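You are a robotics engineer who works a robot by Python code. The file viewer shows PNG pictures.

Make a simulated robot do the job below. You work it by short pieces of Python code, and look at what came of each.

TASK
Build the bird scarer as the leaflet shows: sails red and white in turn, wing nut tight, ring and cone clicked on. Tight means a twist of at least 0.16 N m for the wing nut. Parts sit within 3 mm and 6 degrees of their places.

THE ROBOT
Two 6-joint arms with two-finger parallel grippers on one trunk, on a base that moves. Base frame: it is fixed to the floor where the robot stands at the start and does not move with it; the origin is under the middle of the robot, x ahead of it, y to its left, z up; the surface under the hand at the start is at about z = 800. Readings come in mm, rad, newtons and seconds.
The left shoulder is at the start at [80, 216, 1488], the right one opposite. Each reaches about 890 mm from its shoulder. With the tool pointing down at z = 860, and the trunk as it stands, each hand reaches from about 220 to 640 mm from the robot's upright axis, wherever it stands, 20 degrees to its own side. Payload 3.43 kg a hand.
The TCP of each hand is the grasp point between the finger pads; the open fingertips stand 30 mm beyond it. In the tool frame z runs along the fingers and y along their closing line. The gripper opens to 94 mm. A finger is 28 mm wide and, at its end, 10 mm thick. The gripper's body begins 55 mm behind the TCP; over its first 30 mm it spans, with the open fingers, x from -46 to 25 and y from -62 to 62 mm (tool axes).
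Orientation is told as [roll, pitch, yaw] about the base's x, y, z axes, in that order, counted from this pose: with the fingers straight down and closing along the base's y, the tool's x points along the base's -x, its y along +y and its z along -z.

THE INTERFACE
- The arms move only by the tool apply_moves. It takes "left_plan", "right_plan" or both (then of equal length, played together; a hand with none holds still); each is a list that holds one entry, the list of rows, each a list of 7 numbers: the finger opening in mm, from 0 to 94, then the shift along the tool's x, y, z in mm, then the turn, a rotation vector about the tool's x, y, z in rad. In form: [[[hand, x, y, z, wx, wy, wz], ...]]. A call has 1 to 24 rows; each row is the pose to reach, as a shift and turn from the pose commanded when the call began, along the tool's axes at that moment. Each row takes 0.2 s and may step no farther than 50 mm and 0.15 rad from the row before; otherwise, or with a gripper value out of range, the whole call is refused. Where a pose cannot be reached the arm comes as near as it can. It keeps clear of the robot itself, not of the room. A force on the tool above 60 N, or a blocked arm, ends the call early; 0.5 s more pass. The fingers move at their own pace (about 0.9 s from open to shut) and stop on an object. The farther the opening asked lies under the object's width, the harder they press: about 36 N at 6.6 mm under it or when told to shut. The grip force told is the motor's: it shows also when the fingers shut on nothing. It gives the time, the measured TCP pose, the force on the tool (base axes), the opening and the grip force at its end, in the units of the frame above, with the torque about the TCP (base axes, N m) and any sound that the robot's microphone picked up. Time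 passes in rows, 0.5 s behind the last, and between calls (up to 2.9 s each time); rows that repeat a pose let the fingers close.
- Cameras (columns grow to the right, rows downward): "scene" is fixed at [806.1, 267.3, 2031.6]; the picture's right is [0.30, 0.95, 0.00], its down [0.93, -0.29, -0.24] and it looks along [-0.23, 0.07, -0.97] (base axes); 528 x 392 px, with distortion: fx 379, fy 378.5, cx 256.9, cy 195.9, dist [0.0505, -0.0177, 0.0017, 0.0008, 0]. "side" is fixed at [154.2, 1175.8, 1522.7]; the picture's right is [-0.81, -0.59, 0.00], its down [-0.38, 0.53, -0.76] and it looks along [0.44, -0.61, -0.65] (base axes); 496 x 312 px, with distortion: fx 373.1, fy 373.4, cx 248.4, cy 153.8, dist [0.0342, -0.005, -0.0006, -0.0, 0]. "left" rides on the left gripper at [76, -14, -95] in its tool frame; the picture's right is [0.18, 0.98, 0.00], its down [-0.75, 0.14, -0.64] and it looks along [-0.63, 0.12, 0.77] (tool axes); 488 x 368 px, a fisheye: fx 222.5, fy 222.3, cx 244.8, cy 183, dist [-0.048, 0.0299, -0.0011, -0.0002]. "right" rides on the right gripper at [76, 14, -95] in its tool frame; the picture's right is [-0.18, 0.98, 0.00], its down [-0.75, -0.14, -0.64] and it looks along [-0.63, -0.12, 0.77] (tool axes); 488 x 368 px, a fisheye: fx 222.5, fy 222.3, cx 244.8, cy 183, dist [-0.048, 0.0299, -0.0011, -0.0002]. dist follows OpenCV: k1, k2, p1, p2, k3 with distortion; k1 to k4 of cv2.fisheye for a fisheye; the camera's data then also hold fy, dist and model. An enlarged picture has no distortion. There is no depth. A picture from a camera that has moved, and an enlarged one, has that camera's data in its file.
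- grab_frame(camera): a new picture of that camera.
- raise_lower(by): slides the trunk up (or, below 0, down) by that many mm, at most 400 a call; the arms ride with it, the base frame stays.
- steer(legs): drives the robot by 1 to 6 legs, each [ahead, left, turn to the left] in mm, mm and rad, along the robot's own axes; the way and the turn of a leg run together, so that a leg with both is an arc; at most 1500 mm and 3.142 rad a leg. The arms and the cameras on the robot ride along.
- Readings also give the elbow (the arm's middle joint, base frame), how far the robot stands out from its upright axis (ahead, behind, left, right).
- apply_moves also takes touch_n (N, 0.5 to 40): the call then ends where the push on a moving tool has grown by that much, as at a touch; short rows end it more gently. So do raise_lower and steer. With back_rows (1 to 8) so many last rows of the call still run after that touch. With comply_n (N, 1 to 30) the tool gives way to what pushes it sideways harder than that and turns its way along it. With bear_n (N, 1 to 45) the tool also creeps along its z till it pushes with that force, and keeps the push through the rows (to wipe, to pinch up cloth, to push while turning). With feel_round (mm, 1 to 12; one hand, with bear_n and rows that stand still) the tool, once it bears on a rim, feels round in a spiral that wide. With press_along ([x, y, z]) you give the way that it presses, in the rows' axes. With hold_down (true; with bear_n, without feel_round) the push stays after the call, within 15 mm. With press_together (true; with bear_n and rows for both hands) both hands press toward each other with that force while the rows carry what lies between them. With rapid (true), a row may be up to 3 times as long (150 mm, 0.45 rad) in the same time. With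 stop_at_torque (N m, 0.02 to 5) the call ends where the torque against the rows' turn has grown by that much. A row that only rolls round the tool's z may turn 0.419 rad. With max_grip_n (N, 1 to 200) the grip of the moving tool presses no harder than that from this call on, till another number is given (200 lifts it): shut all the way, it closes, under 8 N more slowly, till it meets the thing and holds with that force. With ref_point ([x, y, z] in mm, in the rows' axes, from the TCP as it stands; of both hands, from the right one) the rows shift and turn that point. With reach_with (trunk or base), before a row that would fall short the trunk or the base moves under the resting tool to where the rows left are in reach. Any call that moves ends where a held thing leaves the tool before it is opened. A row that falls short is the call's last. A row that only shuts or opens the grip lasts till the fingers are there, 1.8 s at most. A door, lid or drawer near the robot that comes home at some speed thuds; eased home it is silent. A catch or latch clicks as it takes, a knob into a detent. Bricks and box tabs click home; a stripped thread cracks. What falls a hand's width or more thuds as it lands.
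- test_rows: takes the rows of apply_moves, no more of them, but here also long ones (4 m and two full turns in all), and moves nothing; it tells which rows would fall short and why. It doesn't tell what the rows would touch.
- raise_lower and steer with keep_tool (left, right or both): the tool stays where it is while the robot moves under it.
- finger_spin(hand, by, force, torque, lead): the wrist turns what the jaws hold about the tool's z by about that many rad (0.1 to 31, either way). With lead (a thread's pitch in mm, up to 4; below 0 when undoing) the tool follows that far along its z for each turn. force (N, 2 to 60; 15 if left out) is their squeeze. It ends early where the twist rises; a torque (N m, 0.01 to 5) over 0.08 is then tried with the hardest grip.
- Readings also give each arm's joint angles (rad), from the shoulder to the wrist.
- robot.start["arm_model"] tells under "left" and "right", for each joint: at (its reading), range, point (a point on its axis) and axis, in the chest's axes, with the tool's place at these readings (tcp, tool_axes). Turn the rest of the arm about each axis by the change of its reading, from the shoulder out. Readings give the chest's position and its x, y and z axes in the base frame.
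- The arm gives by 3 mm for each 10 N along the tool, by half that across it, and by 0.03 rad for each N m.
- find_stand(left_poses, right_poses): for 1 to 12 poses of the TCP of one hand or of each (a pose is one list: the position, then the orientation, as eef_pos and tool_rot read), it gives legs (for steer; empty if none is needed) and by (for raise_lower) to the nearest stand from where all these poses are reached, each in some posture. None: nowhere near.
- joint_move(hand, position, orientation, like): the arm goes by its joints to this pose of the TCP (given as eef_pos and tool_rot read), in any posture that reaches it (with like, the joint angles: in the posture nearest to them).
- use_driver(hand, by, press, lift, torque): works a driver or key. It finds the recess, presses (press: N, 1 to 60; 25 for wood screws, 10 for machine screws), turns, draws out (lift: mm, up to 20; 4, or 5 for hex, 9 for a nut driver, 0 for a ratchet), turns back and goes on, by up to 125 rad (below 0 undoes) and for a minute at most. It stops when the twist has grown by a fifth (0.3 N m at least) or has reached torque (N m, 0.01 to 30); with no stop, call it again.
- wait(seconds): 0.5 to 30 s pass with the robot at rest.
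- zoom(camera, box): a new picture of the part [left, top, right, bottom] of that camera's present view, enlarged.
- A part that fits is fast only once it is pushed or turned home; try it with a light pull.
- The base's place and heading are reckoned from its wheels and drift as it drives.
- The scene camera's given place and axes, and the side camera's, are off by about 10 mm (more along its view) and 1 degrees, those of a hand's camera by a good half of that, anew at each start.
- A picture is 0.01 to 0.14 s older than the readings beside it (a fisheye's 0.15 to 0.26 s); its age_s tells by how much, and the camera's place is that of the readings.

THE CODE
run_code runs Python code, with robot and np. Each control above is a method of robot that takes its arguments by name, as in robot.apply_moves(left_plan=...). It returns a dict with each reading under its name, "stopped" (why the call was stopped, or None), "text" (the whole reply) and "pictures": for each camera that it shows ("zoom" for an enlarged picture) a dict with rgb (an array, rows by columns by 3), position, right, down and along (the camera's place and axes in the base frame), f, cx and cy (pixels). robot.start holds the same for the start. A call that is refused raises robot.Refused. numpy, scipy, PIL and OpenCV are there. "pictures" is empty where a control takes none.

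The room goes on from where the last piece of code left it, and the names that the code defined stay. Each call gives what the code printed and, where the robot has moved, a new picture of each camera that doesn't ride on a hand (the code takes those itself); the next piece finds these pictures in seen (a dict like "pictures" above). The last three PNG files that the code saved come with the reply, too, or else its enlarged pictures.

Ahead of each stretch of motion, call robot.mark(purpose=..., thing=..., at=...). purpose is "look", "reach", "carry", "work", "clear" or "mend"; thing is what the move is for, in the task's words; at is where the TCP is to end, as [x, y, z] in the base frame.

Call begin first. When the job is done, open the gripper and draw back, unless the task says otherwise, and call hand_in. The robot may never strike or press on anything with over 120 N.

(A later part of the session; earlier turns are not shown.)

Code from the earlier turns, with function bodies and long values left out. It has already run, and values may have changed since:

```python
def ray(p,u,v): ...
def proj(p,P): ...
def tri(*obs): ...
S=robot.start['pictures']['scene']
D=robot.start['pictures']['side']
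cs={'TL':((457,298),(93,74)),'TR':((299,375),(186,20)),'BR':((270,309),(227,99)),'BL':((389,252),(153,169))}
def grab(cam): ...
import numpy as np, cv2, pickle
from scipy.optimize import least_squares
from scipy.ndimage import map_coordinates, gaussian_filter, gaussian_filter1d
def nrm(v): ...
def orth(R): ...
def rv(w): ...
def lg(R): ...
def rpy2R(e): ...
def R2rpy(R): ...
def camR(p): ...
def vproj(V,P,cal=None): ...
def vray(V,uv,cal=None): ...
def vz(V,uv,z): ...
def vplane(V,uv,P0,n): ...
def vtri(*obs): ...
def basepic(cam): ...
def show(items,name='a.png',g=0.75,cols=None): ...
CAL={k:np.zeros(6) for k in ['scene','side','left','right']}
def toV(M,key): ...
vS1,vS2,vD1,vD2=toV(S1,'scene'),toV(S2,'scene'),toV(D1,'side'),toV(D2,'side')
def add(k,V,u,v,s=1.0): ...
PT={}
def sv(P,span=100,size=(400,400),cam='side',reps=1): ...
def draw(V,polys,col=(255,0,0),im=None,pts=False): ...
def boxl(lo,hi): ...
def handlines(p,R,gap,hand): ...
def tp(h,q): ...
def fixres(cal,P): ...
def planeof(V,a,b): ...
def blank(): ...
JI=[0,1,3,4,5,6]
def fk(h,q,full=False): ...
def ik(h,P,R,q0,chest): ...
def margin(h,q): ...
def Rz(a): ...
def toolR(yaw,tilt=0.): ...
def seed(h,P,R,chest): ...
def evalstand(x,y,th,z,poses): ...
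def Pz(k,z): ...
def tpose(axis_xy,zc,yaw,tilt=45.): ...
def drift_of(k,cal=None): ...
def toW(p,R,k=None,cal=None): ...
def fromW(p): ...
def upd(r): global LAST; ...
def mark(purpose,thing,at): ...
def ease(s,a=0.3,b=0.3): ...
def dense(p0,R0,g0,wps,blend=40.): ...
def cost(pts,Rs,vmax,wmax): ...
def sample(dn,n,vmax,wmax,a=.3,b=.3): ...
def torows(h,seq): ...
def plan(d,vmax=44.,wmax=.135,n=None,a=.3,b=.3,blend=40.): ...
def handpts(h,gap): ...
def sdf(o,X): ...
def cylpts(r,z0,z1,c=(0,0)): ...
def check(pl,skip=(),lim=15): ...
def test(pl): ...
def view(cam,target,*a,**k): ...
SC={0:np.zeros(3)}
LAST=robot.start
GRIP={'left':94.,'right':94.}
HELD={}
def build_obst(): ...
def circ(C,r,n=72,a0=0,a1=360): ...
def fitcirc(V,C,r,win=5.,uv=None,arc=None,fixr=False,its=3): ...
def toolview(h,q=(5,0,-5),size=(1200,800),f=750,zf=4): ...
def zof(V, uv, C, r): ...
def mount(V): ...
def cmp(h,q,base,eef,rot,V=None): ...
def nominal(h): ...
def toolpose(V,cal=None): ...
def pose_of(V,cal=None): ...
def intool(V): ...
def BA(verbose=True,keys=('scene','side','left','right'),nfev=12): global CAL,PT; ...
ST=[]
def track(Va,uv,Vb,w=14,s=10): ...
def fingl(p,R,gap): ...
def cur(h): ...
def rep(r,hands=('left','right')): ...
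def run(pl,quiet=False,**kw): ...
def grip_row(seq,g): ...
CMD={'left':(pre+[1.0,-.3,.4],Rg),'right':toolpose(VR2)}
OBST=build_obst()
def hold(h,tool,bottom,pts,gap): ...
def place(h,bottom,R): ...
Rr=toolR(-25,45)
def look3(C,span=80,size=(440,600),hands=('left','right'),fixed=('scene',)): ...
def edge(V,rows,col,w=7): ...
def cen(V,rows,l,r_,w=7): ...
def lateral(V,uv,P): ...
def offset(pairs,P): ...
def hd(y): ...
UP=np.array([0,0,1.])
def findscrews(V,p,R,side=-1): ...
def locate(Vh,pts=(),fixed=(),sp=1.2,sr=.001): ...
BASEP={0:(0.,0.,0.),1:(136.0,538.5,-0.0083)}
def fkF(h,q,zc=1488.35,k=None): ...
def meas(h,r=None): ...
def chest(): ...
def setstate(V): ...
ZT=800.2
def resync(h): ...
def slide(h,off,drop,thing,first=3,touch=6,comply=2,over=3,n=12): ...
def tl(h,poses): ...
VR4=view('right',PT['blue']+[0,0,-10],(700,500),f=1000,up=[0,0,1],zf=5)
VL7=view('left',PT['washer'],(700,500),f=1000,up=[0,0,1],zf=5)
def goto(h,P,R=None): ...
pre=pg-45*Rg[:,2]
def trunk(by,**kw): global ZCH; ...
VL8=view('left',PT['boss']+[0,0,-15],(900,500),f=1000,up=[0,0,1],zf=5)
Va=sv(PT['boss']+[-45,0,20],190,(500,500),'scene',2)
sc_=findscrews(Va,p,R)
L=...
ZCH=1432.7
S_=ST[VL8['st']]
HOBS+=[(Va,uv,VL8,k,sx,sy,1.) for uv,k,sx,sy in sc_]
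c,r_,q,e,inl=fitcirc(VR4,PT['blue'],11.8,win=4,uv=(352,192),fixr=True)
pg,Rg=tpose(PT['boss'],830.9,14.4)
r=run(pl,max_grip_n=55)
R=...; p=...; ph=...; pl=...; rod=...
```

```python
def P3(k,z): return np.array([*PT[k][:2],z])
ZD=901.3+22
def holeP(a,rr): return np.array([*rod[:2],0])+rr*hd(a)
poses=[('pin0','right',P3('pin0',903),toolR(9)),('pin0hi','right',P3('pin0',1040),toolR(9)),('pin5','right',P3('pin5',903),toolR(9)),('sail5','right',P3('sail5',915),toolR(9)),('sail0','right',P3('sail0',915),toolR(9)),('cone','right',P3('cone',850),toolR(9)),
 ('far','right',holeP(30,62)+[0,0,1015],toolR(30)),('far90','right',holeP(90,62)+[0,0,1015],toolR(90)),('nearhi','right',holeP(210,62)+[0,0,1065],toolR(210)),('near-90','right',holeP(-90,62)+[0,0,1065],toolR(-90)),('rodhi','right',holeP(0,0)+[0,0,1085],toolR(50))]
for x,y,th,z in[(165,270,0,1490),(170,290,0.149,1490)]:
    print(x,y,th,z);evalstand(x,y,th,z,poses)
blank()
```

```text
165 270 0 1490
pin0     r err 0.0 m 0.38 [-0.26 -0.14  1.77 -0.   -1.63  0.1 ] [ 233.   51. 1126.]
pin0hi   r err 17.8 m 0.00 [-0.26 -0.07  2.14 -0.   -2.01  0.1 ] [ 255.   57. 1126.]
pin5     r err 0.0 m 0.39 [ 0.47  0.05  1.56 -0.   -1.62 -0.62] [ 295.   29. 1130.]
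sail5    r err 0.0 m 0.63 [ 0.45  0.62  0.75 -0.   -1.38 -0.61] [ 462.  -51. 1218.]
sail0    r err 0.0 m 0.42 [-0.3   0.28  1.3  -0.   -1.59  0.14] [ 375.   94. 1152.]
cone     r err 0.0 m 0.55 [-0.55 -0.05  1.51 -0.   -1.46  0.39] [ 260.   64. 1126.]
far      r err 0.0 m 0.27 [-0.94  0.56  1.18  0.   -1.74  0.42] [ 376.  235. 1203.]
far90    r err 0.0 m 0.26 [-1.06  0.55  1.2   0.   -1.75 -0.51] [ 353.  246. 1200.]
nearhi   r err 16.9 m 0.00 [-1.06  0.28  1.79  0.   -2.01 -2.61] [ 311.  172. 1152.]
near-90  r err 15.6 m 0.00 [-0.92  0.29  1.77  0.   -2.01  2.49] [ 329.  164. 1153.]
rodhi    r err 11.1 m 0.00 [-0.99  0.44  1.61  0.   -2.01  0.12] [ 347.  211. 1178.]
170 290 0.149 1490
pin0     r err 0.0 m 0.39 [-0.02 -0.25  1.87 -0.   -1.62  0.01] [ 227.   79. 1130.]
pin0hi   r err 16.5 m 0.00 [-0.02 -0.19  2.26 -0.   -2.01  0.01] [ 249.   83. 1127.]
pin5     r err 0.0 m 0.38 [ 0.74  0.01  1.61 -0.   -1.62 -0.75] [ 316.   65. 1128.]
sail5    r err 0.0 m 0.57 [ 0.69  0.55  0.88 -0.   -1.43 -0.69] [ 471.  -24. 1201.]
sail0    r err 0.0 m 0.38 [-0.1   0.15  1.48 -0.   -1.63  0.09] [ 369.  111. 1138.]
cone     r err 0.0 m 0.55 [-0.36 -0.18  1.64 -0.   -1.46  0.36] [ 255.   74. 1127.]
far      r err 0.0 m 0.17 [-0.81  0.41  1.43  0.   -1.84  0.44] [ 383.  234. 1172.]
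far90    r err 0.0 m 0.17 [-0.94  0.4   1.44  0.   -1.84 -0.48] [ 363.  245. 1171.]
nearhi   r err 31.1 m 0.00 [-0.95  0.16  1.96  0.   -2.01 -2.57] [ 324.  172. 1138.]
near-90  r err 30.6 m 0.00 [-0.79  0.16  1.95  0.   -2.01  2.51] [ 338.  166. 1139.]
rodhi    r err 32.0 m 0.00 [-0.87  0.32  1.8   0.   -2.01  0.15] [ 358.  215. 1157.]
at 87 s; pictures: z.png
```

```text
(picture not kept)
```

```python
mark('carry','disc',ph)
r=trunk(75);ZCH=r['chest position'][2];rep(r)
pc=CMD['left'][0]
pl=plan({'left':[(np.array([690,810,1010.]),None,None,120),(ph+[75,105,28],None,None,50),(ph+[0,0,20],Rr,None,12),(ph,Rr,None)]},b=.35,a=.25,vmax=42);check(pl,lim=40)
t=robot.test_rows(left_plan=[torows('left',pl['left'])])['text'];print(t)
if 'every' in t and r['left_finger_gap']>20:
    r=run(pl)
    W=look3(rod+[0,0,20],span=190,size=(950,420),fixed=())
    Va=sv(rod+[0,0,45],100,(420,420),'scene',3);Vb=sv(rod+[0,0,20],200,(520,420),'side',2)
    show(list(W.values())+[Va,Vb],'a.png',g=.6,cols=2)
```

```text
trunk [136.2, 541.4, 1507.7] [-839.0, 1.0] None
left [845.6 900.8 935.9] rpy [ -0.27 -44.98  14.45] gap 23.4 grip 36.4 F [-0.5, 0.9, -4.5] T [-0.01, 0.08, 0.01]
right [ 546.4  287.9 1049.8] rpy [ -0.25 -45.18  32.19] gap 43.4 grip 0.0 F [-0.9, 0.0, -0.2] T [-0.05, 0.04, -0.01]
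t 88.8 stopped None chest z 1507.7 
left rows 22 ik err 0.0 margin 0.26 maxdq 0.18 q [-0.94 -0.22  2.22 -0.37 -1.3   0.48] | near: held-rod 33.4@16
every row is in reach
left miss [-1.4 -0.9 -0.7] rot [ 0.05 -0.55  0.25]
left [ 497.8  465.2 1098.6] rpy [  0.4  -45.47 -25.03] gap 23.4 grip 36.0 F [-0.5, 0.8, -3.4] T [0.01, 0.04, 0.05]
t 93.6 stopped None chest z 1507.7
at 94 s; pictures: scene, side, a.png
```

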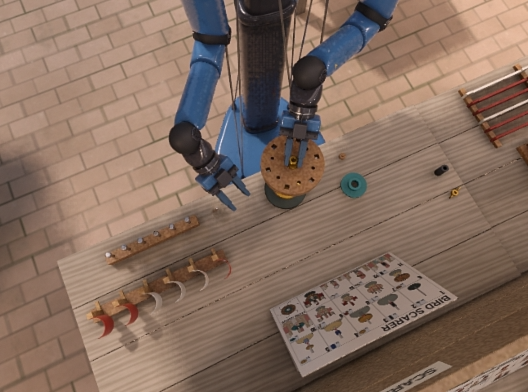

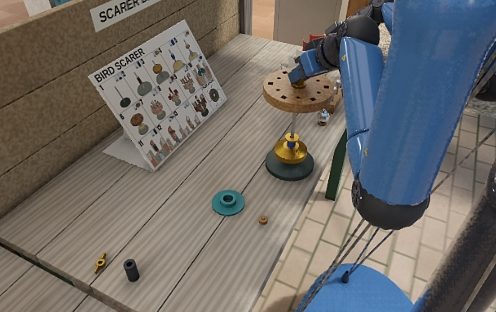

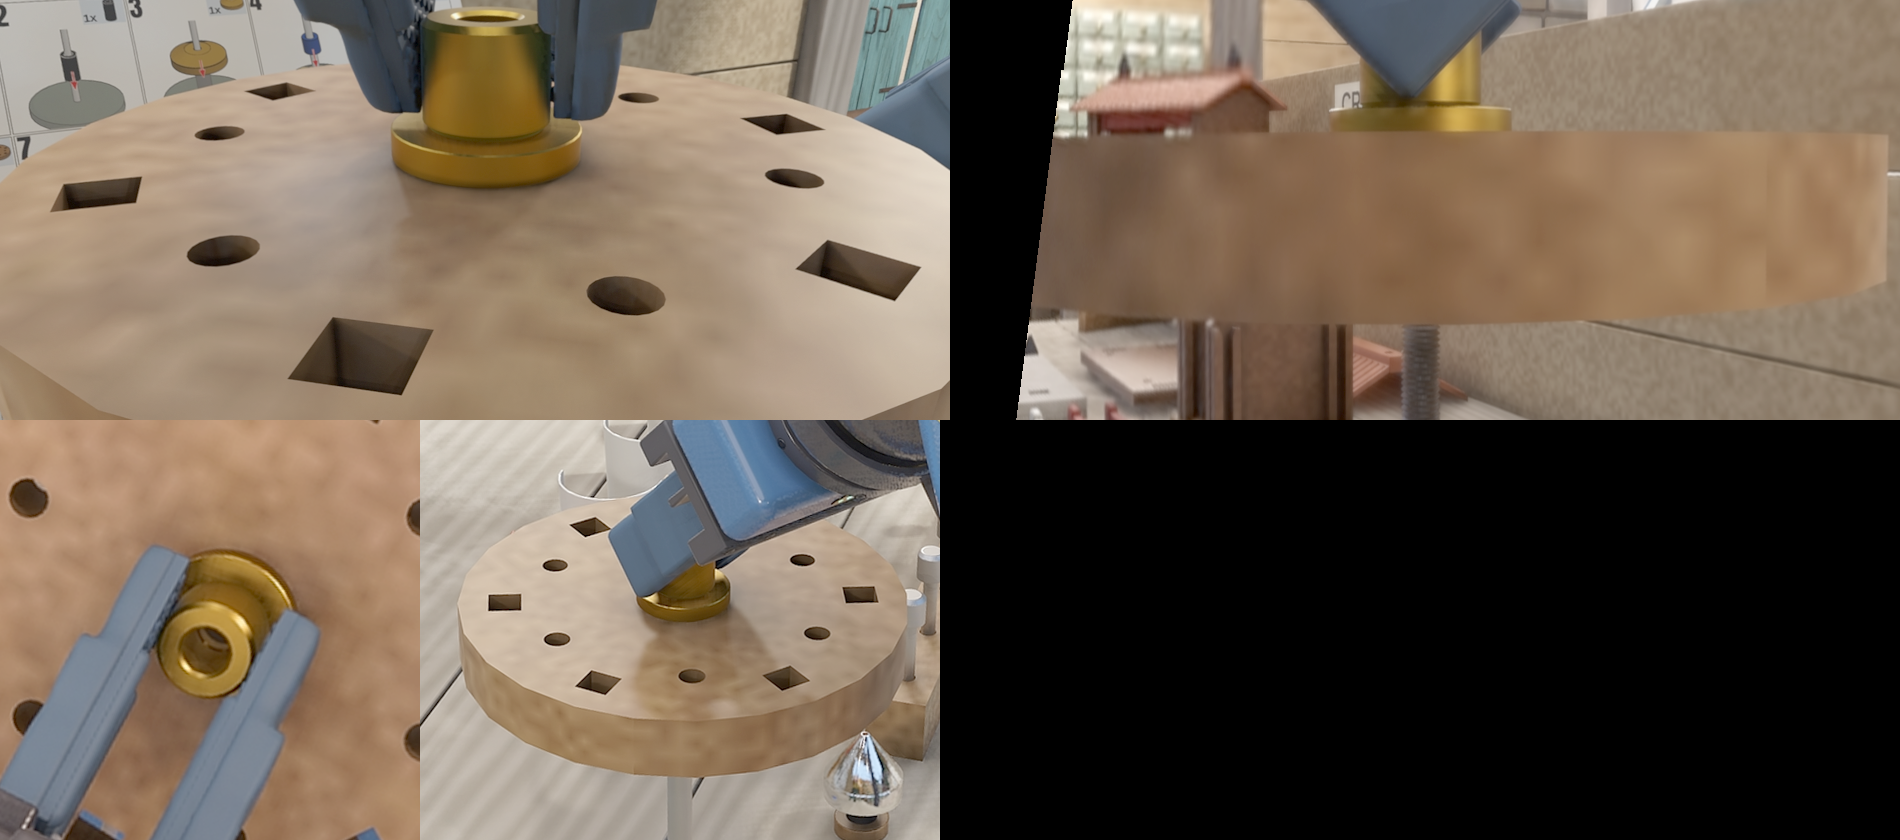

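```python
# disc model from the table pictures
hs=np.array([PT['rd%d'%i] for i in range(6)]);ss=np.array([PT['sq%d'%i] for i in range(6)])
RH=np.linalg.norm((hs-hs.mean(0))[:,:2],axis=1).mean();RS=np.linalg.norm((ss-ss.mean(0))[:,:2],axis=1).mean();print('radii',RH,RS,hs.mean(0),PT['boss'])
def blobs(V,Ps,rr=4.5):
    g=gaussian_filter(V['rgb'].astype(float).mean(2),.7);out=[]
    for i,P in enumerate(Ps):
        q=vproj(V,circ(P,rr*1.9,24));lo=np.floor(q.min(0)).astype(int)-2;hi=np.ceil(q.max(0)).astype(int)+2
        if (lo<0).any() or hi[0]>=g.shape[1] or hi[1]>=g.shape[0]: continue
        w=g[lo[1]:hi[1],lo[0]:hi[0]];bg=np.percentile(w,75);m=(w<.72*bg).astype(np.uint8)
        n,lab,stt,ce=cv2.connectedComponentsWithStats(m)
        if n<2: continue
        j=1+stt[1:,4].argmax();area=cv2.contourArea(vproj(V,circ(P,rr,24)).astype(np.float32))
        if not .6<stt[j,4]/area<1.4: continue
        c,r_,qq,e,inl=fitcirc(V,P,rr,win=3,uv=ce[j]+lo)
        if inl>.8 and abs(r_-rr)<.6: out.append((i,qq,r_))
    return out
def discfit(Vs,C,yaw,extra=(),free_tilt=True):
    def pts(x):
        R=rv([x[3],x[4],0])@Rz(x[5]); return x[:3]+np.array([RH*hd(30+60*i) for i in range(6)])@R.T,R
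    x=np.array([*C,0,0,np.radians(yaw)]);ob=[(V,blobs(V,pts(x)[0])) for V in Vs]
    print([[ (i,round(float(r_),2)) for i,q,r_ in o] for V,o in ob])
    def res(x):
        P,R=pts(x);r=[vproj(V,P[i])[0]-q for V,o in ob for i,q,_ in o]+[vproj(V,x[:3]+R@[0,0,dz])[0]-uv for V,uv,dz in extra]
        r.append(x[3:5]/(.05 if free_tilt else .002));r.append([(x[2]-C[2])/3]); return np.concatenate(r)
    so=least_squares(res,x,x_scale=[1,1,1,.01,.01,.01],loss='soft_l1');x=so.x
    print('centre-rod',(x[:3]-rod).round(2),'z %.2f'%x[2],'tilt',np.degrees(x[3:5]).round(2),'yaw %.2f'%np.degrees(x[5]),'rms %.2f'%np.sqrt(np.mean(so.fun**2)));return x
Vs_=sv(rod+[0,0,30],170,(700,700),'scene',2);Vd_=sv(rod+[0,0,25],170,(700,600),'side',2)
Cg=np.array([rod[0]-1,rod[1]-2,1058.5]);ya=np.degrees(np.arctan2(*(ss[0]-ss.mean(0))[[1,0]]))-39.5;print(ya)
x=discfit([Vs_,Vd_,W['left']],Cg,ya);x=discfit([Vs_,Vd_,W['left']],x[:3],np.degrees(x[5]))
x2=discfit([Vs_,Vd_],x[:3],np.degrees(x[5]))
print('tool turned since the grip',np.degrees(lg(meas('left')[1]@(Rz(np.radians(-39.5))@R).T)))
print('rod seen: side',lateral(Vb,cen(Vb,(370,415),248,272,4)[0],rod),'right',lateral(W['right'],cen(W['right'],(370,415),452,490,4)[0],rod),'boss right',lateral(W['right'],cen(W['right'],(110,128),382,561,4)[0],rod))
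blank()
```

```text
radii 55.99630787189787 68.01395089312928 [857.07 904.39 823.14] [856.98 904.59 848.07]
-210.3411985359937
[[(1, 4.82), (2, 4.85), (3, 4.86), (4, 4.8), (5, 4.6)], [(0, 4.87), (1, 4.83), (3, 4.84), (4, 4.85), (5, 4.89)], [(0, 5.05), (1, 4.97), (2, 4.94), (4, 5.07), (5, 5.08)]]
centre-rod [-1.05 -1.65 32.41] z 1060.38 tilt [ 0.28 -0.95] yaw -210.00 rms 1.99
[[(1, 4.81), (2, 4.84), (3, 4.85), (4, 4.79), (5, 4.59)], [(0, 4.85), (1, 4.81), (3, 4.82), (4, 4.82), (5, 4.87)], [(0, 4.85), (1, 4.78), (2, 4.76), (4, 4.87), (5, 4.88)]]
centre-rod [-1.05 -1.65 32.42] z 1060.39 tilt [ 0.28 -0.96] yaw -210.01 rms 1.99
[[(1, 4.81), (2, 4.84), (3, 4.85), (4, 4.79), (5, 4.59)], [(0, 4.85), (1, 4.81), (3, 4.82), (4, 4.82), (5, 4.87)]]
centre-rod [-0.78 -1.55 33.34] z 1061.31 tilt [ 0.1  -0.34] yaw -210.02 rms 0.37
tool turned since the grip [ 0.31 -0.43  0.44]
rod seen: side (array([-0.89, -0.45]), np.float64(0.6855199417784247)) right (array([ 0.95, -0.31]), np.float64(-1.3112702441755761)) boss right (array([ 0.95, -0.32]), np.float64(1.2552802967294807))
at 94 s; pictures: z.png
```

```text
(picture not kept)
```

```python
p,R=CMD['left'];dR=rv(np.radians([-.2,.4,0]));Cd=np.array([*rod[:2],1045.])
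p1=Cd+dR@(p-Cd)+[.1,1.6,0];R1=dR@R;drop=1061.3-22.7-901.3;z0=meas('left')[0][2]
seq=[(p1-[0,0,2],R1,0),(p1-[0,0,5],R1,0)]+[(p1-[0,0,z],R1,0) for z in np.linspace(5,drop+3,12)[1:]]
mark('carry','disc',seq[-1][0])
r=run({'left':seq},touch_n=6,comply_n=2);d=z0-meas('left')[0][2];print(d,drop)
W=look3(np.array([*rod[:2],1050-d]),span=200,size=(700,500),hands=('right',),fixed=('side',))
show(list(W.values()),'a.png',g=.6)
```

```text
left miss [ 0.3 -1.6  4.9] rot [-0.09 -0.19  0.36]
left resynced
left [499.9 466.3 964. ] rpy [ -0.5  -44.93 -24.29] gap 23.4 grip 35.9 F [-0.6, 0.3, -2.3] T [0.02, 0.04, 0.04]
t 100.1 stopped stopped in row 13 (left hand): the force on the tool changed by as much as was asked; the commanded pose now lies on the row's line, as far along as the tool got chest z 1507.4 
134.64689370836004 137.29999999999995
at 100 s; pictures: scene, side, a.png
```

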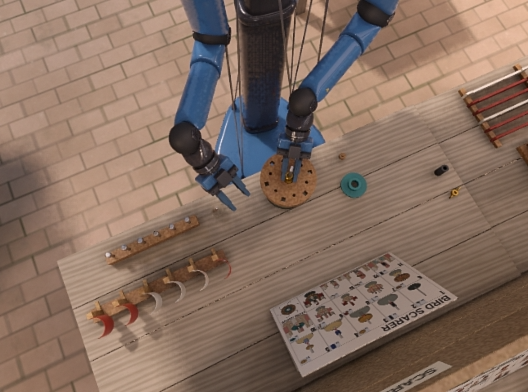

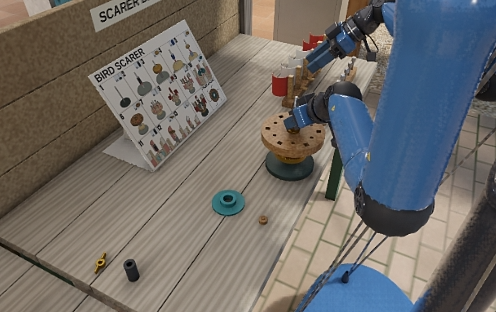

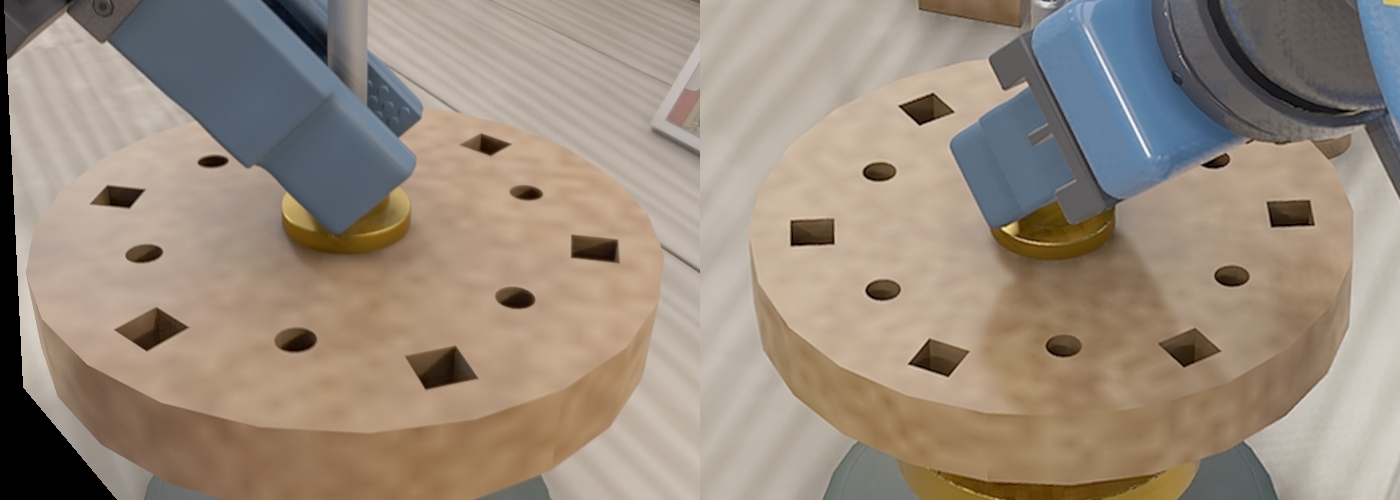

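```python
HELD['left']=None;OBST['disc']=('cyl',rod,85,901,925);OBST['boss']=('cyl',rod,12,925,950);OBST['flange']=('cyl',rod,18,925,931)
CMD['left']=(meas('left')[0],toolR(-24.6,45))
p,R=CMD['left'];cp,cR=chest();parkL=cR@[262,330,0]+[cp[0],cp[1],1000]
pl=plan({'left':[(p-50*hd(-25)+45*UP,R,48,35),(np.array([445,660,1010.]),None,None,90),(parkL,toolR(15),64)]},b=.3);check(pl)
t=robot.test_rows(left_plan=[torows('left',pl['left'])])['text'];print(t)
if 'every' in t:
    mark('clear','disc',parkL)
    r=run({'left':[(p,R,48)]},quiet=True)
    r=run(pl)
    Vs_=sv(rod+[0,0,-100],190,(600,600),'scene',2);Vd_=sv(rod+[0,0,-110],260,(700,700),'side',2)
    x=discfit([Vs_,Vd_],np.array([*rod[:2],925]),30);x=discfit([Vs_,Vd_],x[:3],np.degrees(x[5]))
    show([Vs_,Vd_],'a.png',g=.6)
```

```text
left rows 14 ik err 0.0 margin 0.17 maxdq 0.23 q [ 0.56 -0.38  2.22 -0.   -1.84 -0.29] | near: fing-rod -3.3@0, fing-disc 9.0@0, fing-boss -10.1@0, fing-flange 3.0@0
left hand would fall short: row 11, 12, 13, 14 (row 11: the arm would meet the robot's body; short by 15.0 mm and 0.035 rad; no clear posture reaches the last pose from here; it does with the base 0.0 mm ahead and 100.0 to the left; it does with the tool turned by [0.14, 0.227, 0.0] rad about the base axes; with reach_with the robot looks for a place from which the rows are in reach)
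at 100 s; pictures: scene, side
```

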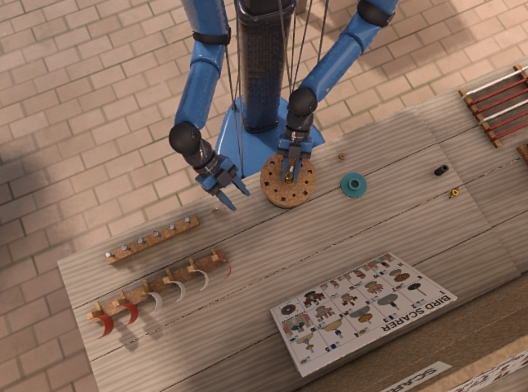

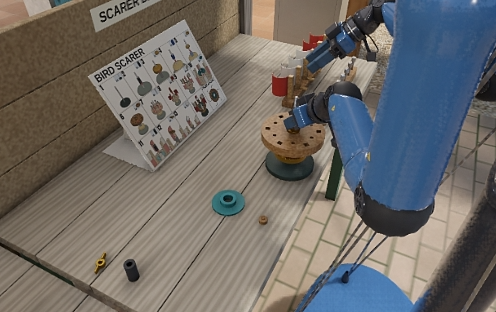

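```python
parkL=cR@[300,335,0]+[cp[0],cp[1],1005];GRIP['left']=48
pl=plan({'left':[(p-50*hd(-25)+45*UP,R,48,35),(np.array([460,660,1010.]),None,None,90),(parkL,toolR(15),64)]},b=.3);check(pl)
t=robot.test_rows(left_plan=[torows('left',pl['left'])])['text'];print(t)
if 'every' in t:
    mark('clear','disc',parkL)
    r=run({'left':[(p,R,48)]},quiet=True)
    r=run(pl)
    Vs_=sv(rod+[0,0,-100],190,(600,600),'scene',2);Vd_=sv(rod+[0,0,-110],260,(700,700),'side',2)
    x=discfit([Vs_,Vd_],np.array([*rod[:2],925]),30);x=discfit([Vs_,Vd_],x[:3],np.degrees(x[5]))
    show([Vs_,Vd_],'a.png',g=.6)
```

```text
left rows 14 ik err 0.0 margin 0.13 maxdq 0.22 q [ 0.5  -0.28  2.16 -0.   -1.88 -0.23] | near: fing-disc 9.0@0, fing-boss 11.4@0, fing-flange 6.2@0
every row is in reach
left miss [ 0.1 -0.8 -3.5] rot [-0.57  0.01 -0.15]
left [ 436.2  857.7 1001.5] rpy [-0.55  0.16 14.84] gap 63.3 grip 0.0 F [0.8, 1.4, 0.2] T [0.01, 0.03, -0.02]
t 103.9 stopped None chest z 1507.4 
[[(0, 4.8), (1, 4.77), (2, 4.76), (3, 4.81), (4, 4.82), (5, 4.82)], [(3, 4.82)]]
centre-rod [  -0.62   -0.63 -103.43] z 924.54 tilt [-0.02  0.23] yaw 30.10 rms 0.09
[[(0, 4.8), (1, 4.77), (2, 4.76), (3, 4.81), (4, 4.83), (5, 4.82)], [(3, 4.82)]]
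centre-rod [  -0.63   -0.62 -103.46] z 924.51 tilt [-0.05  0.24] yaw 30.10 rms 0.08
at 104 s; pictures: scene, side, a.png
```

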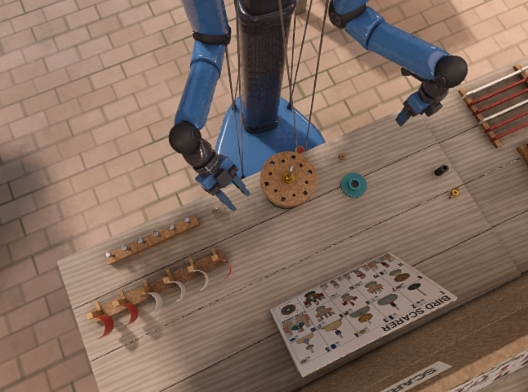

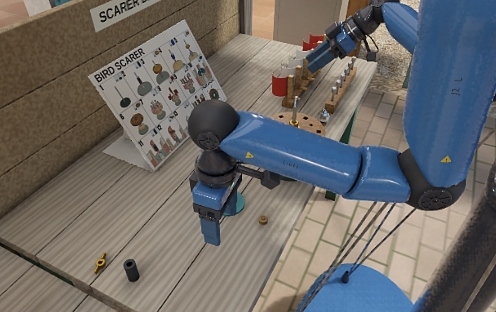

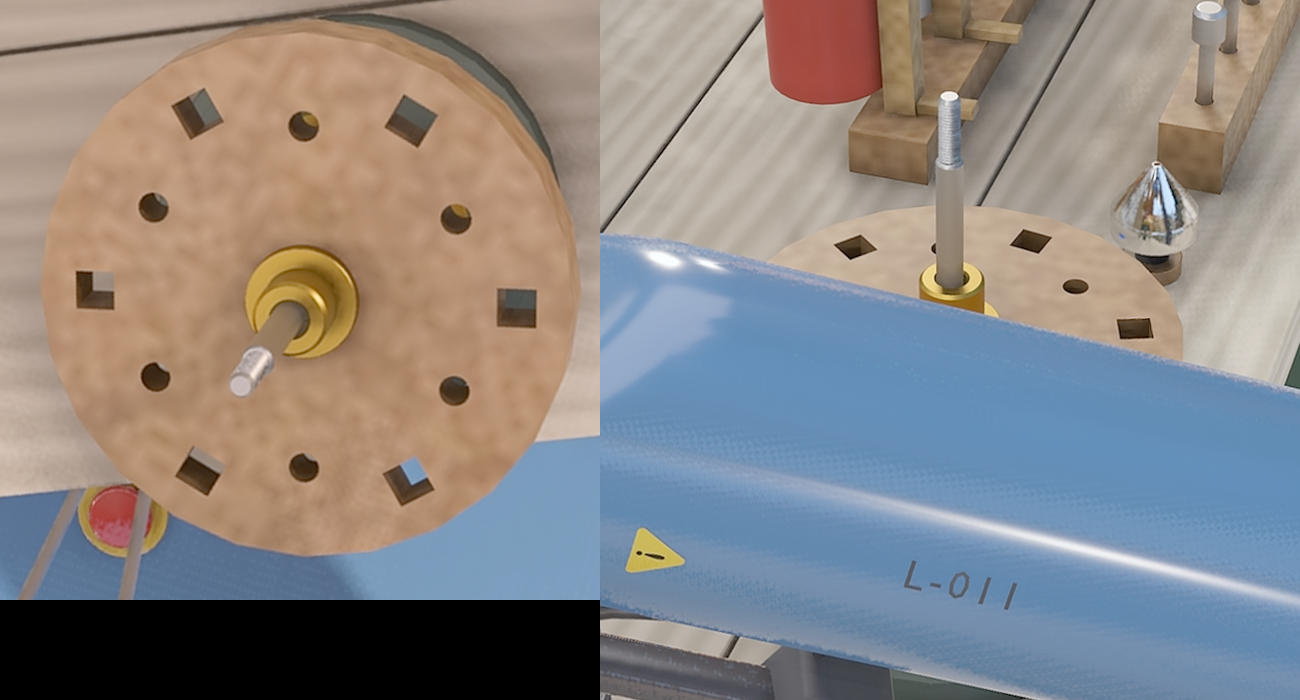

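```python
DISC=x.copy();ZD=924.5
ch=(np.array([95,212,1507.]),Rz(.27));ok=True
for n,P_,y in [('pin0',P3('pin0',903),9),('pin0hi',P3('pin0',1000),9),('pin5',P3('pin5',903),9),('sail5',P3('sail5',912),9),('cone',P3('cone',850),9)]+[('s%d'%a,holeP(a,62)+[0,0,z],a) for a in(30,90,150,210,-30,-90) for z in(1015,1075)]:
    q,e=seed('right',P_,toolR(y),ch);print(n,'%.1f m %.2f'%(e,margin('right',q)),q[JI],fk('right',q,True)[2][3].round());ok&=e<1
cp,cR=chest();th=.27-np.arctan2(cR[1,0],cR[0,0]);dl=(cR.T@(ch[0]-cp))[:2]
M=np.array([[np.sin(th),np.cos(th)-1],[1-np.cos(th),np.sin(th)]])/th;leg=[*np.linalg.solve(M,dl),th];print(leg)
if ok:
    mark('reach','pin',[556,85,1050])
    r=upd(robot.steer(legs=[[float(v) for v in leg]]));print(r['stopped'],r['robot x, y, heading'],r['chest position'],r['chest axes'])
blank()
```

```text
pin0 0.0 m 0.43 [-0.06 -0.07  1.64 -0.   -1.58  0.17] [  92. -215. -364.]
pin0hi 0.0 m 0.13 [-0.06 -0.06  1.94 -0.   -1.88  0.17] [  96. -215. -364.]
pin5 0.0 m 0.45 [ 0.65  0.06  1.5  -0.   -1.56 -0.54] [ 128. -252. -359.]
sail5 0.0 m 0.54 [ 0.66  0.68  0.58 -0.   -1.26 -0.55] [ 283. -373. -258.]
cone 0.0 m 0.61 [-0.33  0.04  1.35 -0.   -1.4   0.44] [ 129. -199. -360.]
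s30 0.0 m 0.41 [-0.68  0.68  0.92  0.   -1.6   0.43] [ 280.  -54. -258.]
s30 0.0 m 0.22 [-0.68  0.68  1.1   0.   -1.78  0.43] [ 280.  -54. -258.]
s90 0.0 m 0.40 [-0.79  0.67  0.94  0.   -1.61 -0.51] [ 259.  -36. -261.]
s90 0.0 m 0.22 [-0.79  0.67  1.12  0.   -1.79 -0.51] [ 259.  -35. -260.]
s150 0.0 m 0.27 [-0.85  0.48  1.26  0.   -1.74 -1.5 ] [ 213.  -65. -304.]
s150 0.0 m 0.09 [-0.85  0.51  1.41  0.   -1.91 -1.5 ] [ 218.  -59. -299.]
s210 0.0 m 0.18 [-0.79  0.32  1.51  0.   -1.83 -2.6 ] [ 184. -110. -332.]
s210 0.0 m 0.00 [-0.79  0.36  1.65  0.   -2.   -2.6 ] [ 193. -101. -326.]
s-30 0.0 m 0.28 [-0.61  0.5   1.23 -0.   -1.73  1.4 ] [ 249.  -97. -300.]
s-30 0.0 m 0.11 [-0.61  0.52  1.38  0.   -1.9   1.4 ] [ 255.  -93. -295.]
s-90 0.0 m 0.18 [-0.66  0.33  1.5   0.   -1.82  2.5 ] [ 200. -123. -331.]
s-90 0.0 m 0.01 [-0.66  0.37  1.63  0.   -2.    2.5 ] [ 210. -115. -325.]
[np.float64(-78.83825035302388), np.float64(-307.64628889079484), np.float64(0.2791497424717893)]
None [98.5, 222.6, 0.251] [95.9, 214.7, 1507.4] [[0.968, 0.2508, 0.001], [-0.2508, 0.968, 0.0024], [-0.0004, -0.0026, 1.0]]
at 106 s; pictures: scene, side, z.png
```

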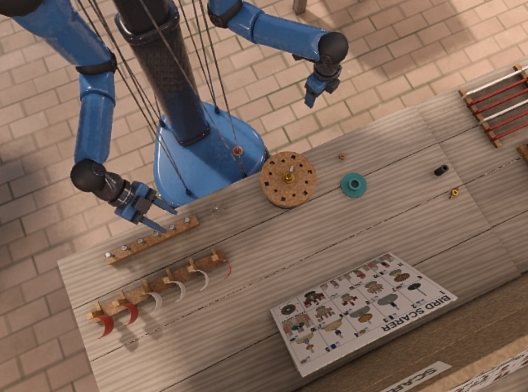

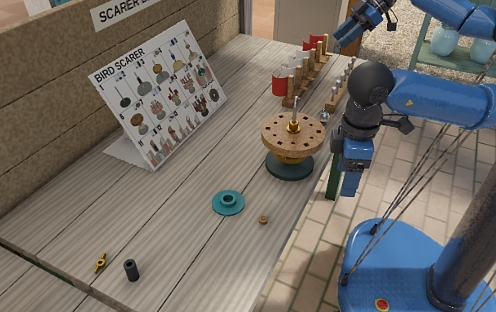

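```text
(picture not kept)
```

```python
STAND=2;SC[2]=np.array([550.,200,0]);BASEP[2]=(97.5,220.,0.252);CAL['d2']=np.array([-3.,-12,0]);ZCH=1507.45
VR5=view('right',[640,110,860],(1300,900),f=800,zf=4,up=[0,0,1]);VR5['name']='VR5'
p,R=toolpose(VR5)
Va=sv(p+R@[-24,0,-50],170,(500,500),'scene',2);Vb=sv(p+R@[-24,0,-50],170,(500,400),'side',2)
VL9=view('left',[450,600,830],(500,500),f=450,zf=3,up=[1,0,0]);VL9['name']='VL9'
ks=['pin%d'%i for i in range(6)]+['sail%d'%i for i in range(6)]+['cone','rodtop']
im=draw(VR5,[[PT[k] for k in ks]],pts=True)
show([im,np.vstack([draw(Va,fingl(p,R,43)),draw(Vb,fingl(p,R,43))])],'a.png',g=.7)
```

```text
at 106 s; pictures: a.png
```

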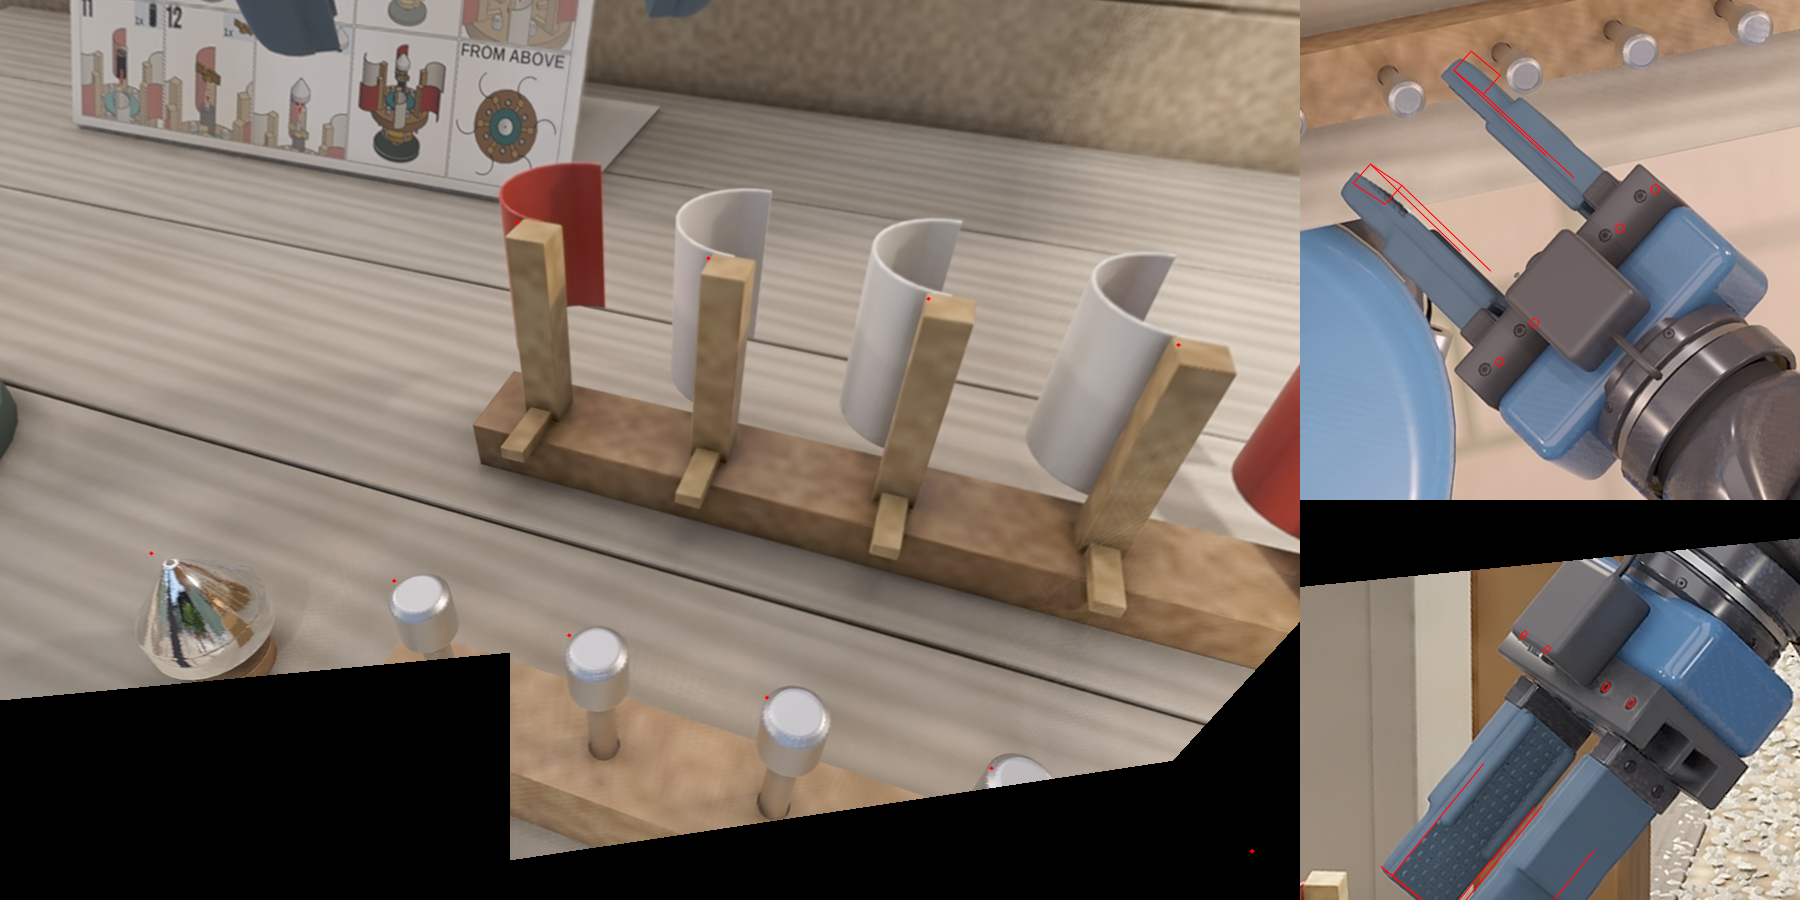

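```python
HOBS+=[(Va,(184.5,369),VR5,'scB',-1,1,1),(Va,(219.5,330),VR5,'scA',-1,1,1),(Va,(305,235.5),VR5,'scA',-1,-1,1),(Va,(340,196),VR5,'scB',-1,-1,1)]
for k,uv in dict(cone=(170.5,565),pin0=(418,595),pin1=(596,650),pin2=(795,712),sail0=(535,229),sail1=(730,267),sail2=(950,309),sail3=(1204,356),tip0=(601,165)).items(): add(k,VR5,*uv,1.5)
sd=BA()
for k in ['pin0','pin5','sail0','sail5','cone']: print(k,PT[k],sd[k])
Vs_=sv(rod+[0,0,-100],190,(600,600),'scene',2);Vd_=sv(rod+[0,0,-110],260,(700,760),'side',2)
x=discfit([Vs_,Vd_],DISC[:3],30);DISC=x.copy()
Vp=sv(PT['sail0']+[10,0,-55],150,(600,760),'side',3)
show([Vd_,Vp],'a.png',g=.6)
print('pin rack top',zof(VR5,(603,758),PT['pin1'],4.5),'head bottom',zof(VR5,(600,711),PT['pin1'],7.9))
```

```text
scene [  2.75  -3.34  11.72   6.23   1.16 -25.5 ] sd [1.2 1.4 0.9 1.2 0.9 1. ]
side [  3.09   3.37 -14.67   0.24   8.55  -4.43] sd [1.3 1.1 1.1 1.  1.1 0.9]
left [ 0.75 -3.5  -2.83 -0.39  4.92  6.45] sd [0.1 0.3 0.4 1.4 1.1 1. ]
right [ 5.35 -6.23  6.48 -1.15 -2.07 -2.29] sd [0.1 0.3 0.4 1.2 1.  0.9]
d1 [ -2.96 -12.6   -0.88] sd [0.7 0.6 1. ]
d2 [-4.66 -5.9   4.12] sd [0.8 0.8 2.1]
scA [ 24.37  21.53 -64.12] sd [0.2 0.1 0.5]
scB [ 24.33  39.28 -64.08] sd [0.2 0.1 0.5]
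tip [13.67  0.73 29.58] sd [0.2 0.2 0.4]
rms 0.55
pin0 [541.63 132.82 885.67] [0.44 0.43 0.46]
pin5 [ 580.46 -114.06  885.89] [0.52 0.45 0.46]
sail0 [679.53 188.15 908.91] [0.57 0.57 0.53]
sail5 [ 736.92 -182.37  908.85] [0.69 0.61 0.56]
cone [526.18 226.69 857.8 ] [0.48 0.48 0.5 ]
[[(0, 4.8), (1, 4.76), (2, 4.76), (3, 4.8), (4, 4.83), (5, 4.81)], [(0, 4.85), (1, 4.83), (2, 4.82), (3, 4.81), (5, 4.8)]]
centre-rod [  -0.43   -0.57 -103.46] z 924.50 tilt [-0.04  0.11] yaw 30.09 rms 0.13
pin rack top 835.5723225885118 head bottom 869.3878714140961
at 106 s; pictures: a.png
```

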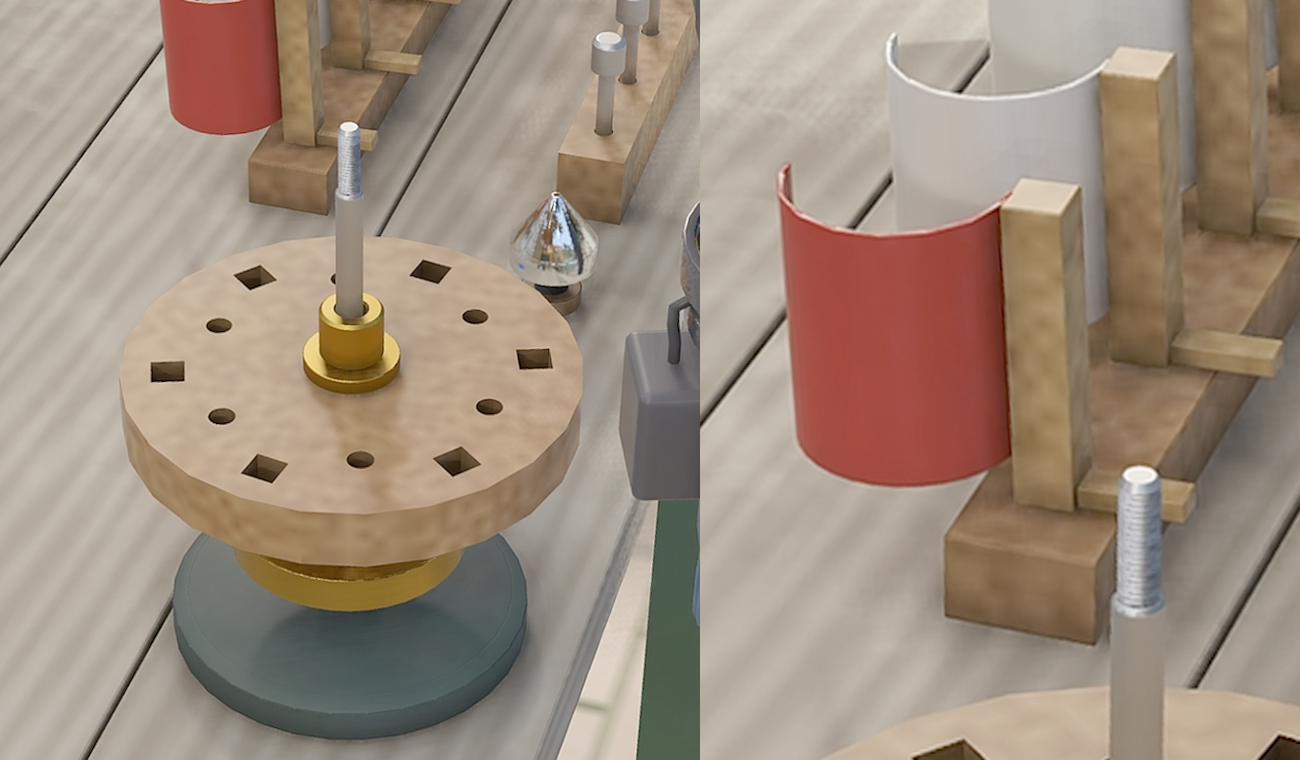

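```python
cp2,cR2=chest();dR=cR2@cR.T
for h in CMD: CMD[h]=(dR@(CMD[h][0]-cp)+cp2,dR@CMD[h][1]);print(h,CMD[h][0]-meas(h)[0],np.degrees(lg(CMD[h][1]@meas(h)[1].T)))
rod=np.array([DISC[0],DISC[1],1028.]);
OBST.pop('pins');YR=np.degrees(np.arctan2(*(PT['sail0']-PT['sail5'])[[1,0]]))-90;print('rack yaw',YR)
OBST['rack']=('box',(PT['pin0']+PT['pin5'])/2,np.radians(YR),np.array([17,150]),ZT,835.6)
for i in range(6): OBST['pin%d'%i]=('cyl',PT['pin%d'%i],8,835,885.8)
OBST['lefthand']=('cyl',meas('left')[0],75,970,1260)
def pinpose(i): return np.array([*PT['pin%d'%i][:2],885.8-12+30]),toolR(YR)
pg,Rg=pinpose(0)
pl=plan({'right':[(pg+[-5,-10,70],Rg,None,45),(pg,Rg,34)]},b=.5);check(pl)
t=robot.test_rows(right_plan=[torows('right',pl['right'])])['text'];print(t)
if 'every' in t:
    mark('reach','pin',pg);r=run(pl)
    V=view('right',PT['pin0']+[0,0,-20],(600,600),f=1100,up=hd(YR));Vb=sv(PT['pin0']+[0,0,-10],100,(500,600),'side',2)
    L=[circ(PT['pin0'],5.85),circ(PT['pin0']-[0,0,16.3],7.9),circ([*PT['pin0'][:2],835.6],4.5)]
    show([draw(V,L),draw(Vb,L+fingl(*toolpose(V),34))],'a.png',g=.7)
```

```text
left [-0.94  0.51  3.54] [0.27 0.11 0.26]
right [1.79 0.76 3.09] [-0.12  0.18  0.01]
rack yaw 8.804392509428638
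right rows 16 ik err 0.0 margin 0.22 maxdq 0.15 q [-0.08 -0.05  1.63 -0.   -1.58  0.18] | near: fing-pin0 7.9@14, fing-pin1 13.1@13
every row is in reach
right miss [-0.2  0.6 -1.7] rot [ 0.16 -0.43 -0.04]
right [541.4 133.4 902.1] rpy [ 0.09 -0.45  8.76] gap 34.7 grip 0.1 F [0.4, -0.9, 0.7] T [0.0, 0.0, 0.03]
t 110.4 stopped None chest z 1507.4
at 110 s; pictures: scene, side, a.png
```

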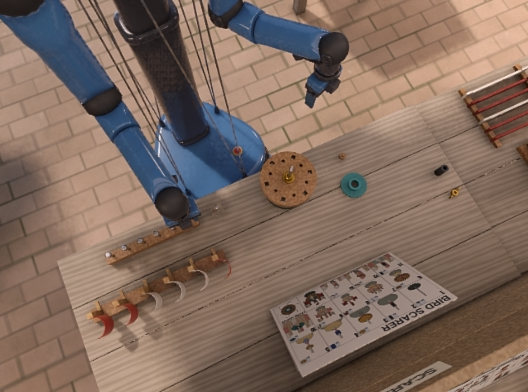

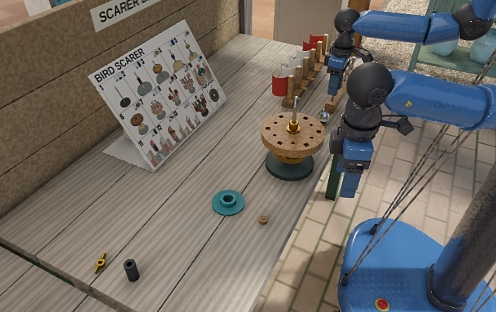

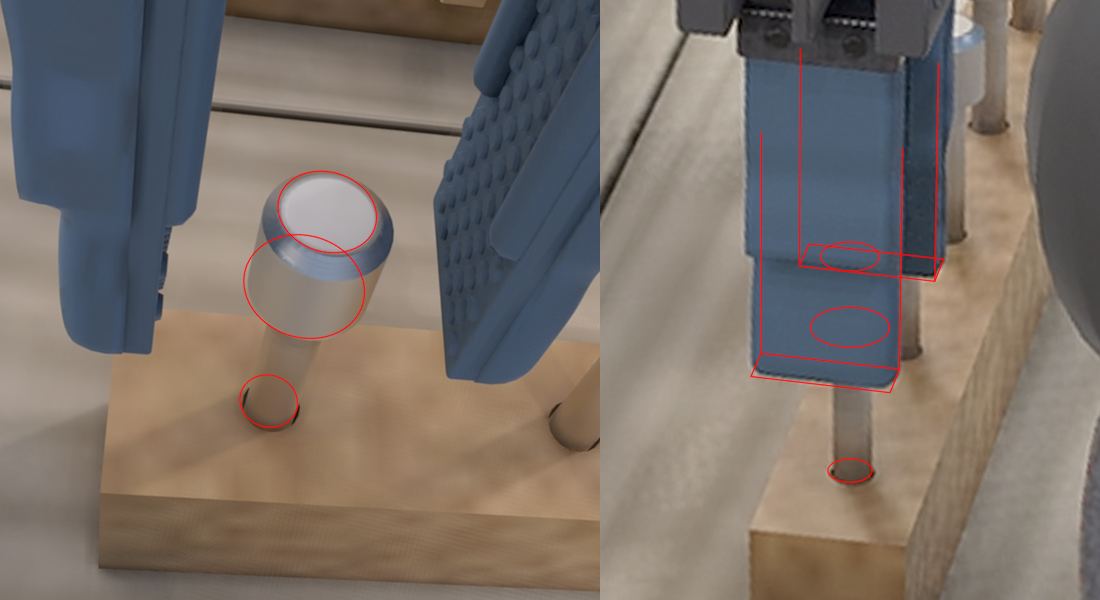

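```python
PINL=85.
def hole(beta,rr=None):
    a=np.degrees(DISC[5]);k=round((beta-a-30)/60) if rr is None else round((beta-a)/60)
    ang=a+60*k+(30 if rr is None else 0)
    return DISC[:3]+rv([DISC[3],DISC[4],0])@((RH if rr is None else rr)*hd(ang)),ang
def safe(pl,**k):
    check(pl,**k);t=robot.test_rows(**{h+'_plan':[torows(h,s[:24])] for h,s in pl.items()})['text']
    if 'every' not in t: raise RuntimeError(t)
def pin_grip(i):
    V=view('right',PT['pin%d'%i],(300,300),f=1100,up=hd(YR))
    c,r_,q,e,inl=fitcirc(V,[*PT['pin%d'%i][:2],885.5],5.9,win=12,its=4)
    if inl<.8 or abs(r_-5.9)>.4: c=PT['pin%d'%i];print('no fit',r_,inl)
    p,R=toolpose(V);e=(c-p-18*R[:,2]);print('pin from hand',(R.T@e).round(2));e[2]=0
    pc,Rc=CMD['right'];seq=[(pc+e,Rc,26),(pc+e,Rc,0)]
    mark('reach','pin',p+e);r=run({'right':seq},quiet=True,max_grip_n=20);rep(r,['right'])
    assert 13<r['right_finger_gap']<17
    p,R=meas('right');hold('right',(p,R),np.array([*c[:2],885.7-PINL]),np.vstack([cylpts(4,0,PINL-16),cylpts(8,PINL-16,PINL)]),15.5);OBST.pop('pin%d'%i)
def pin_carry(beta,yaw,via,gap=8):
    H,_=hole(beta);Rh=toolR(yaw);ph=place('right',H+[0,0,gap],Rh);pc,Rc=CMD['right']
    w=[(pc+[0,0,95],Rc,None,45)]+[(np.array([v[0],v[1],ph[2]+22]),None,None,70) for v in via]+[(ph+[0,0,24],Rh,None,16),(ph,Rh,None)]
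    pl=plan({'right':w},a=.3,b=.45);safe(pl);mark('carry','pin',ph);return run(pl)
pin_grip(0)
pin_carry(120,85,[(455,400)])
H,_=hole(120)
V=view('right',H+[0,0,10],(600,600),f=1500,up=hd(85),reps=2);Vb=sv(H+[0,0,35],110,(500,600),'side',3)
tp_=meas('right');tip=tp_[0]+tp_[1]@HELD['right']['b']
L=[circ(H,4.8),circ(tip,4)]
show([draw(V,L),draw(Vb,L)],'a.png',g=.7)
```

```text
pin from hand [ 0.28 -0.73 -1.41]
right [541.7 131.7 902.4] rpy [ 0.09 -0.45  8.76] gap 14.5 grip 21.3 F [-0.1, -0.1, 0.5] T [0.01, 0.01, -0.02]
t 112.0 stopped None chest z 1507.4 
right rows 20 ik err 0.0 margin 0.03 maxdq 0.11 q [-0.83  0.59  1.14  0.   -1.73 -0.4 ] | near: held-table 3.0@0, held-rack -17.0@0, held-disc 7.5@19
right miss [-0.2 -1.7 -1.1] rot [ 0.2  -0.24 -0.16]
right [ 482.6  509.2 1033.1] rpy [-0.22 -0.22 84.84] gap 14.5 grip 21.2 F [-0.3, -1.0, -0.2] T [-0.03, 0.0, 0.0]
t 116.5 stopped None chest z 1507.4
at 116 s; pictures: scene, side, a.png
```

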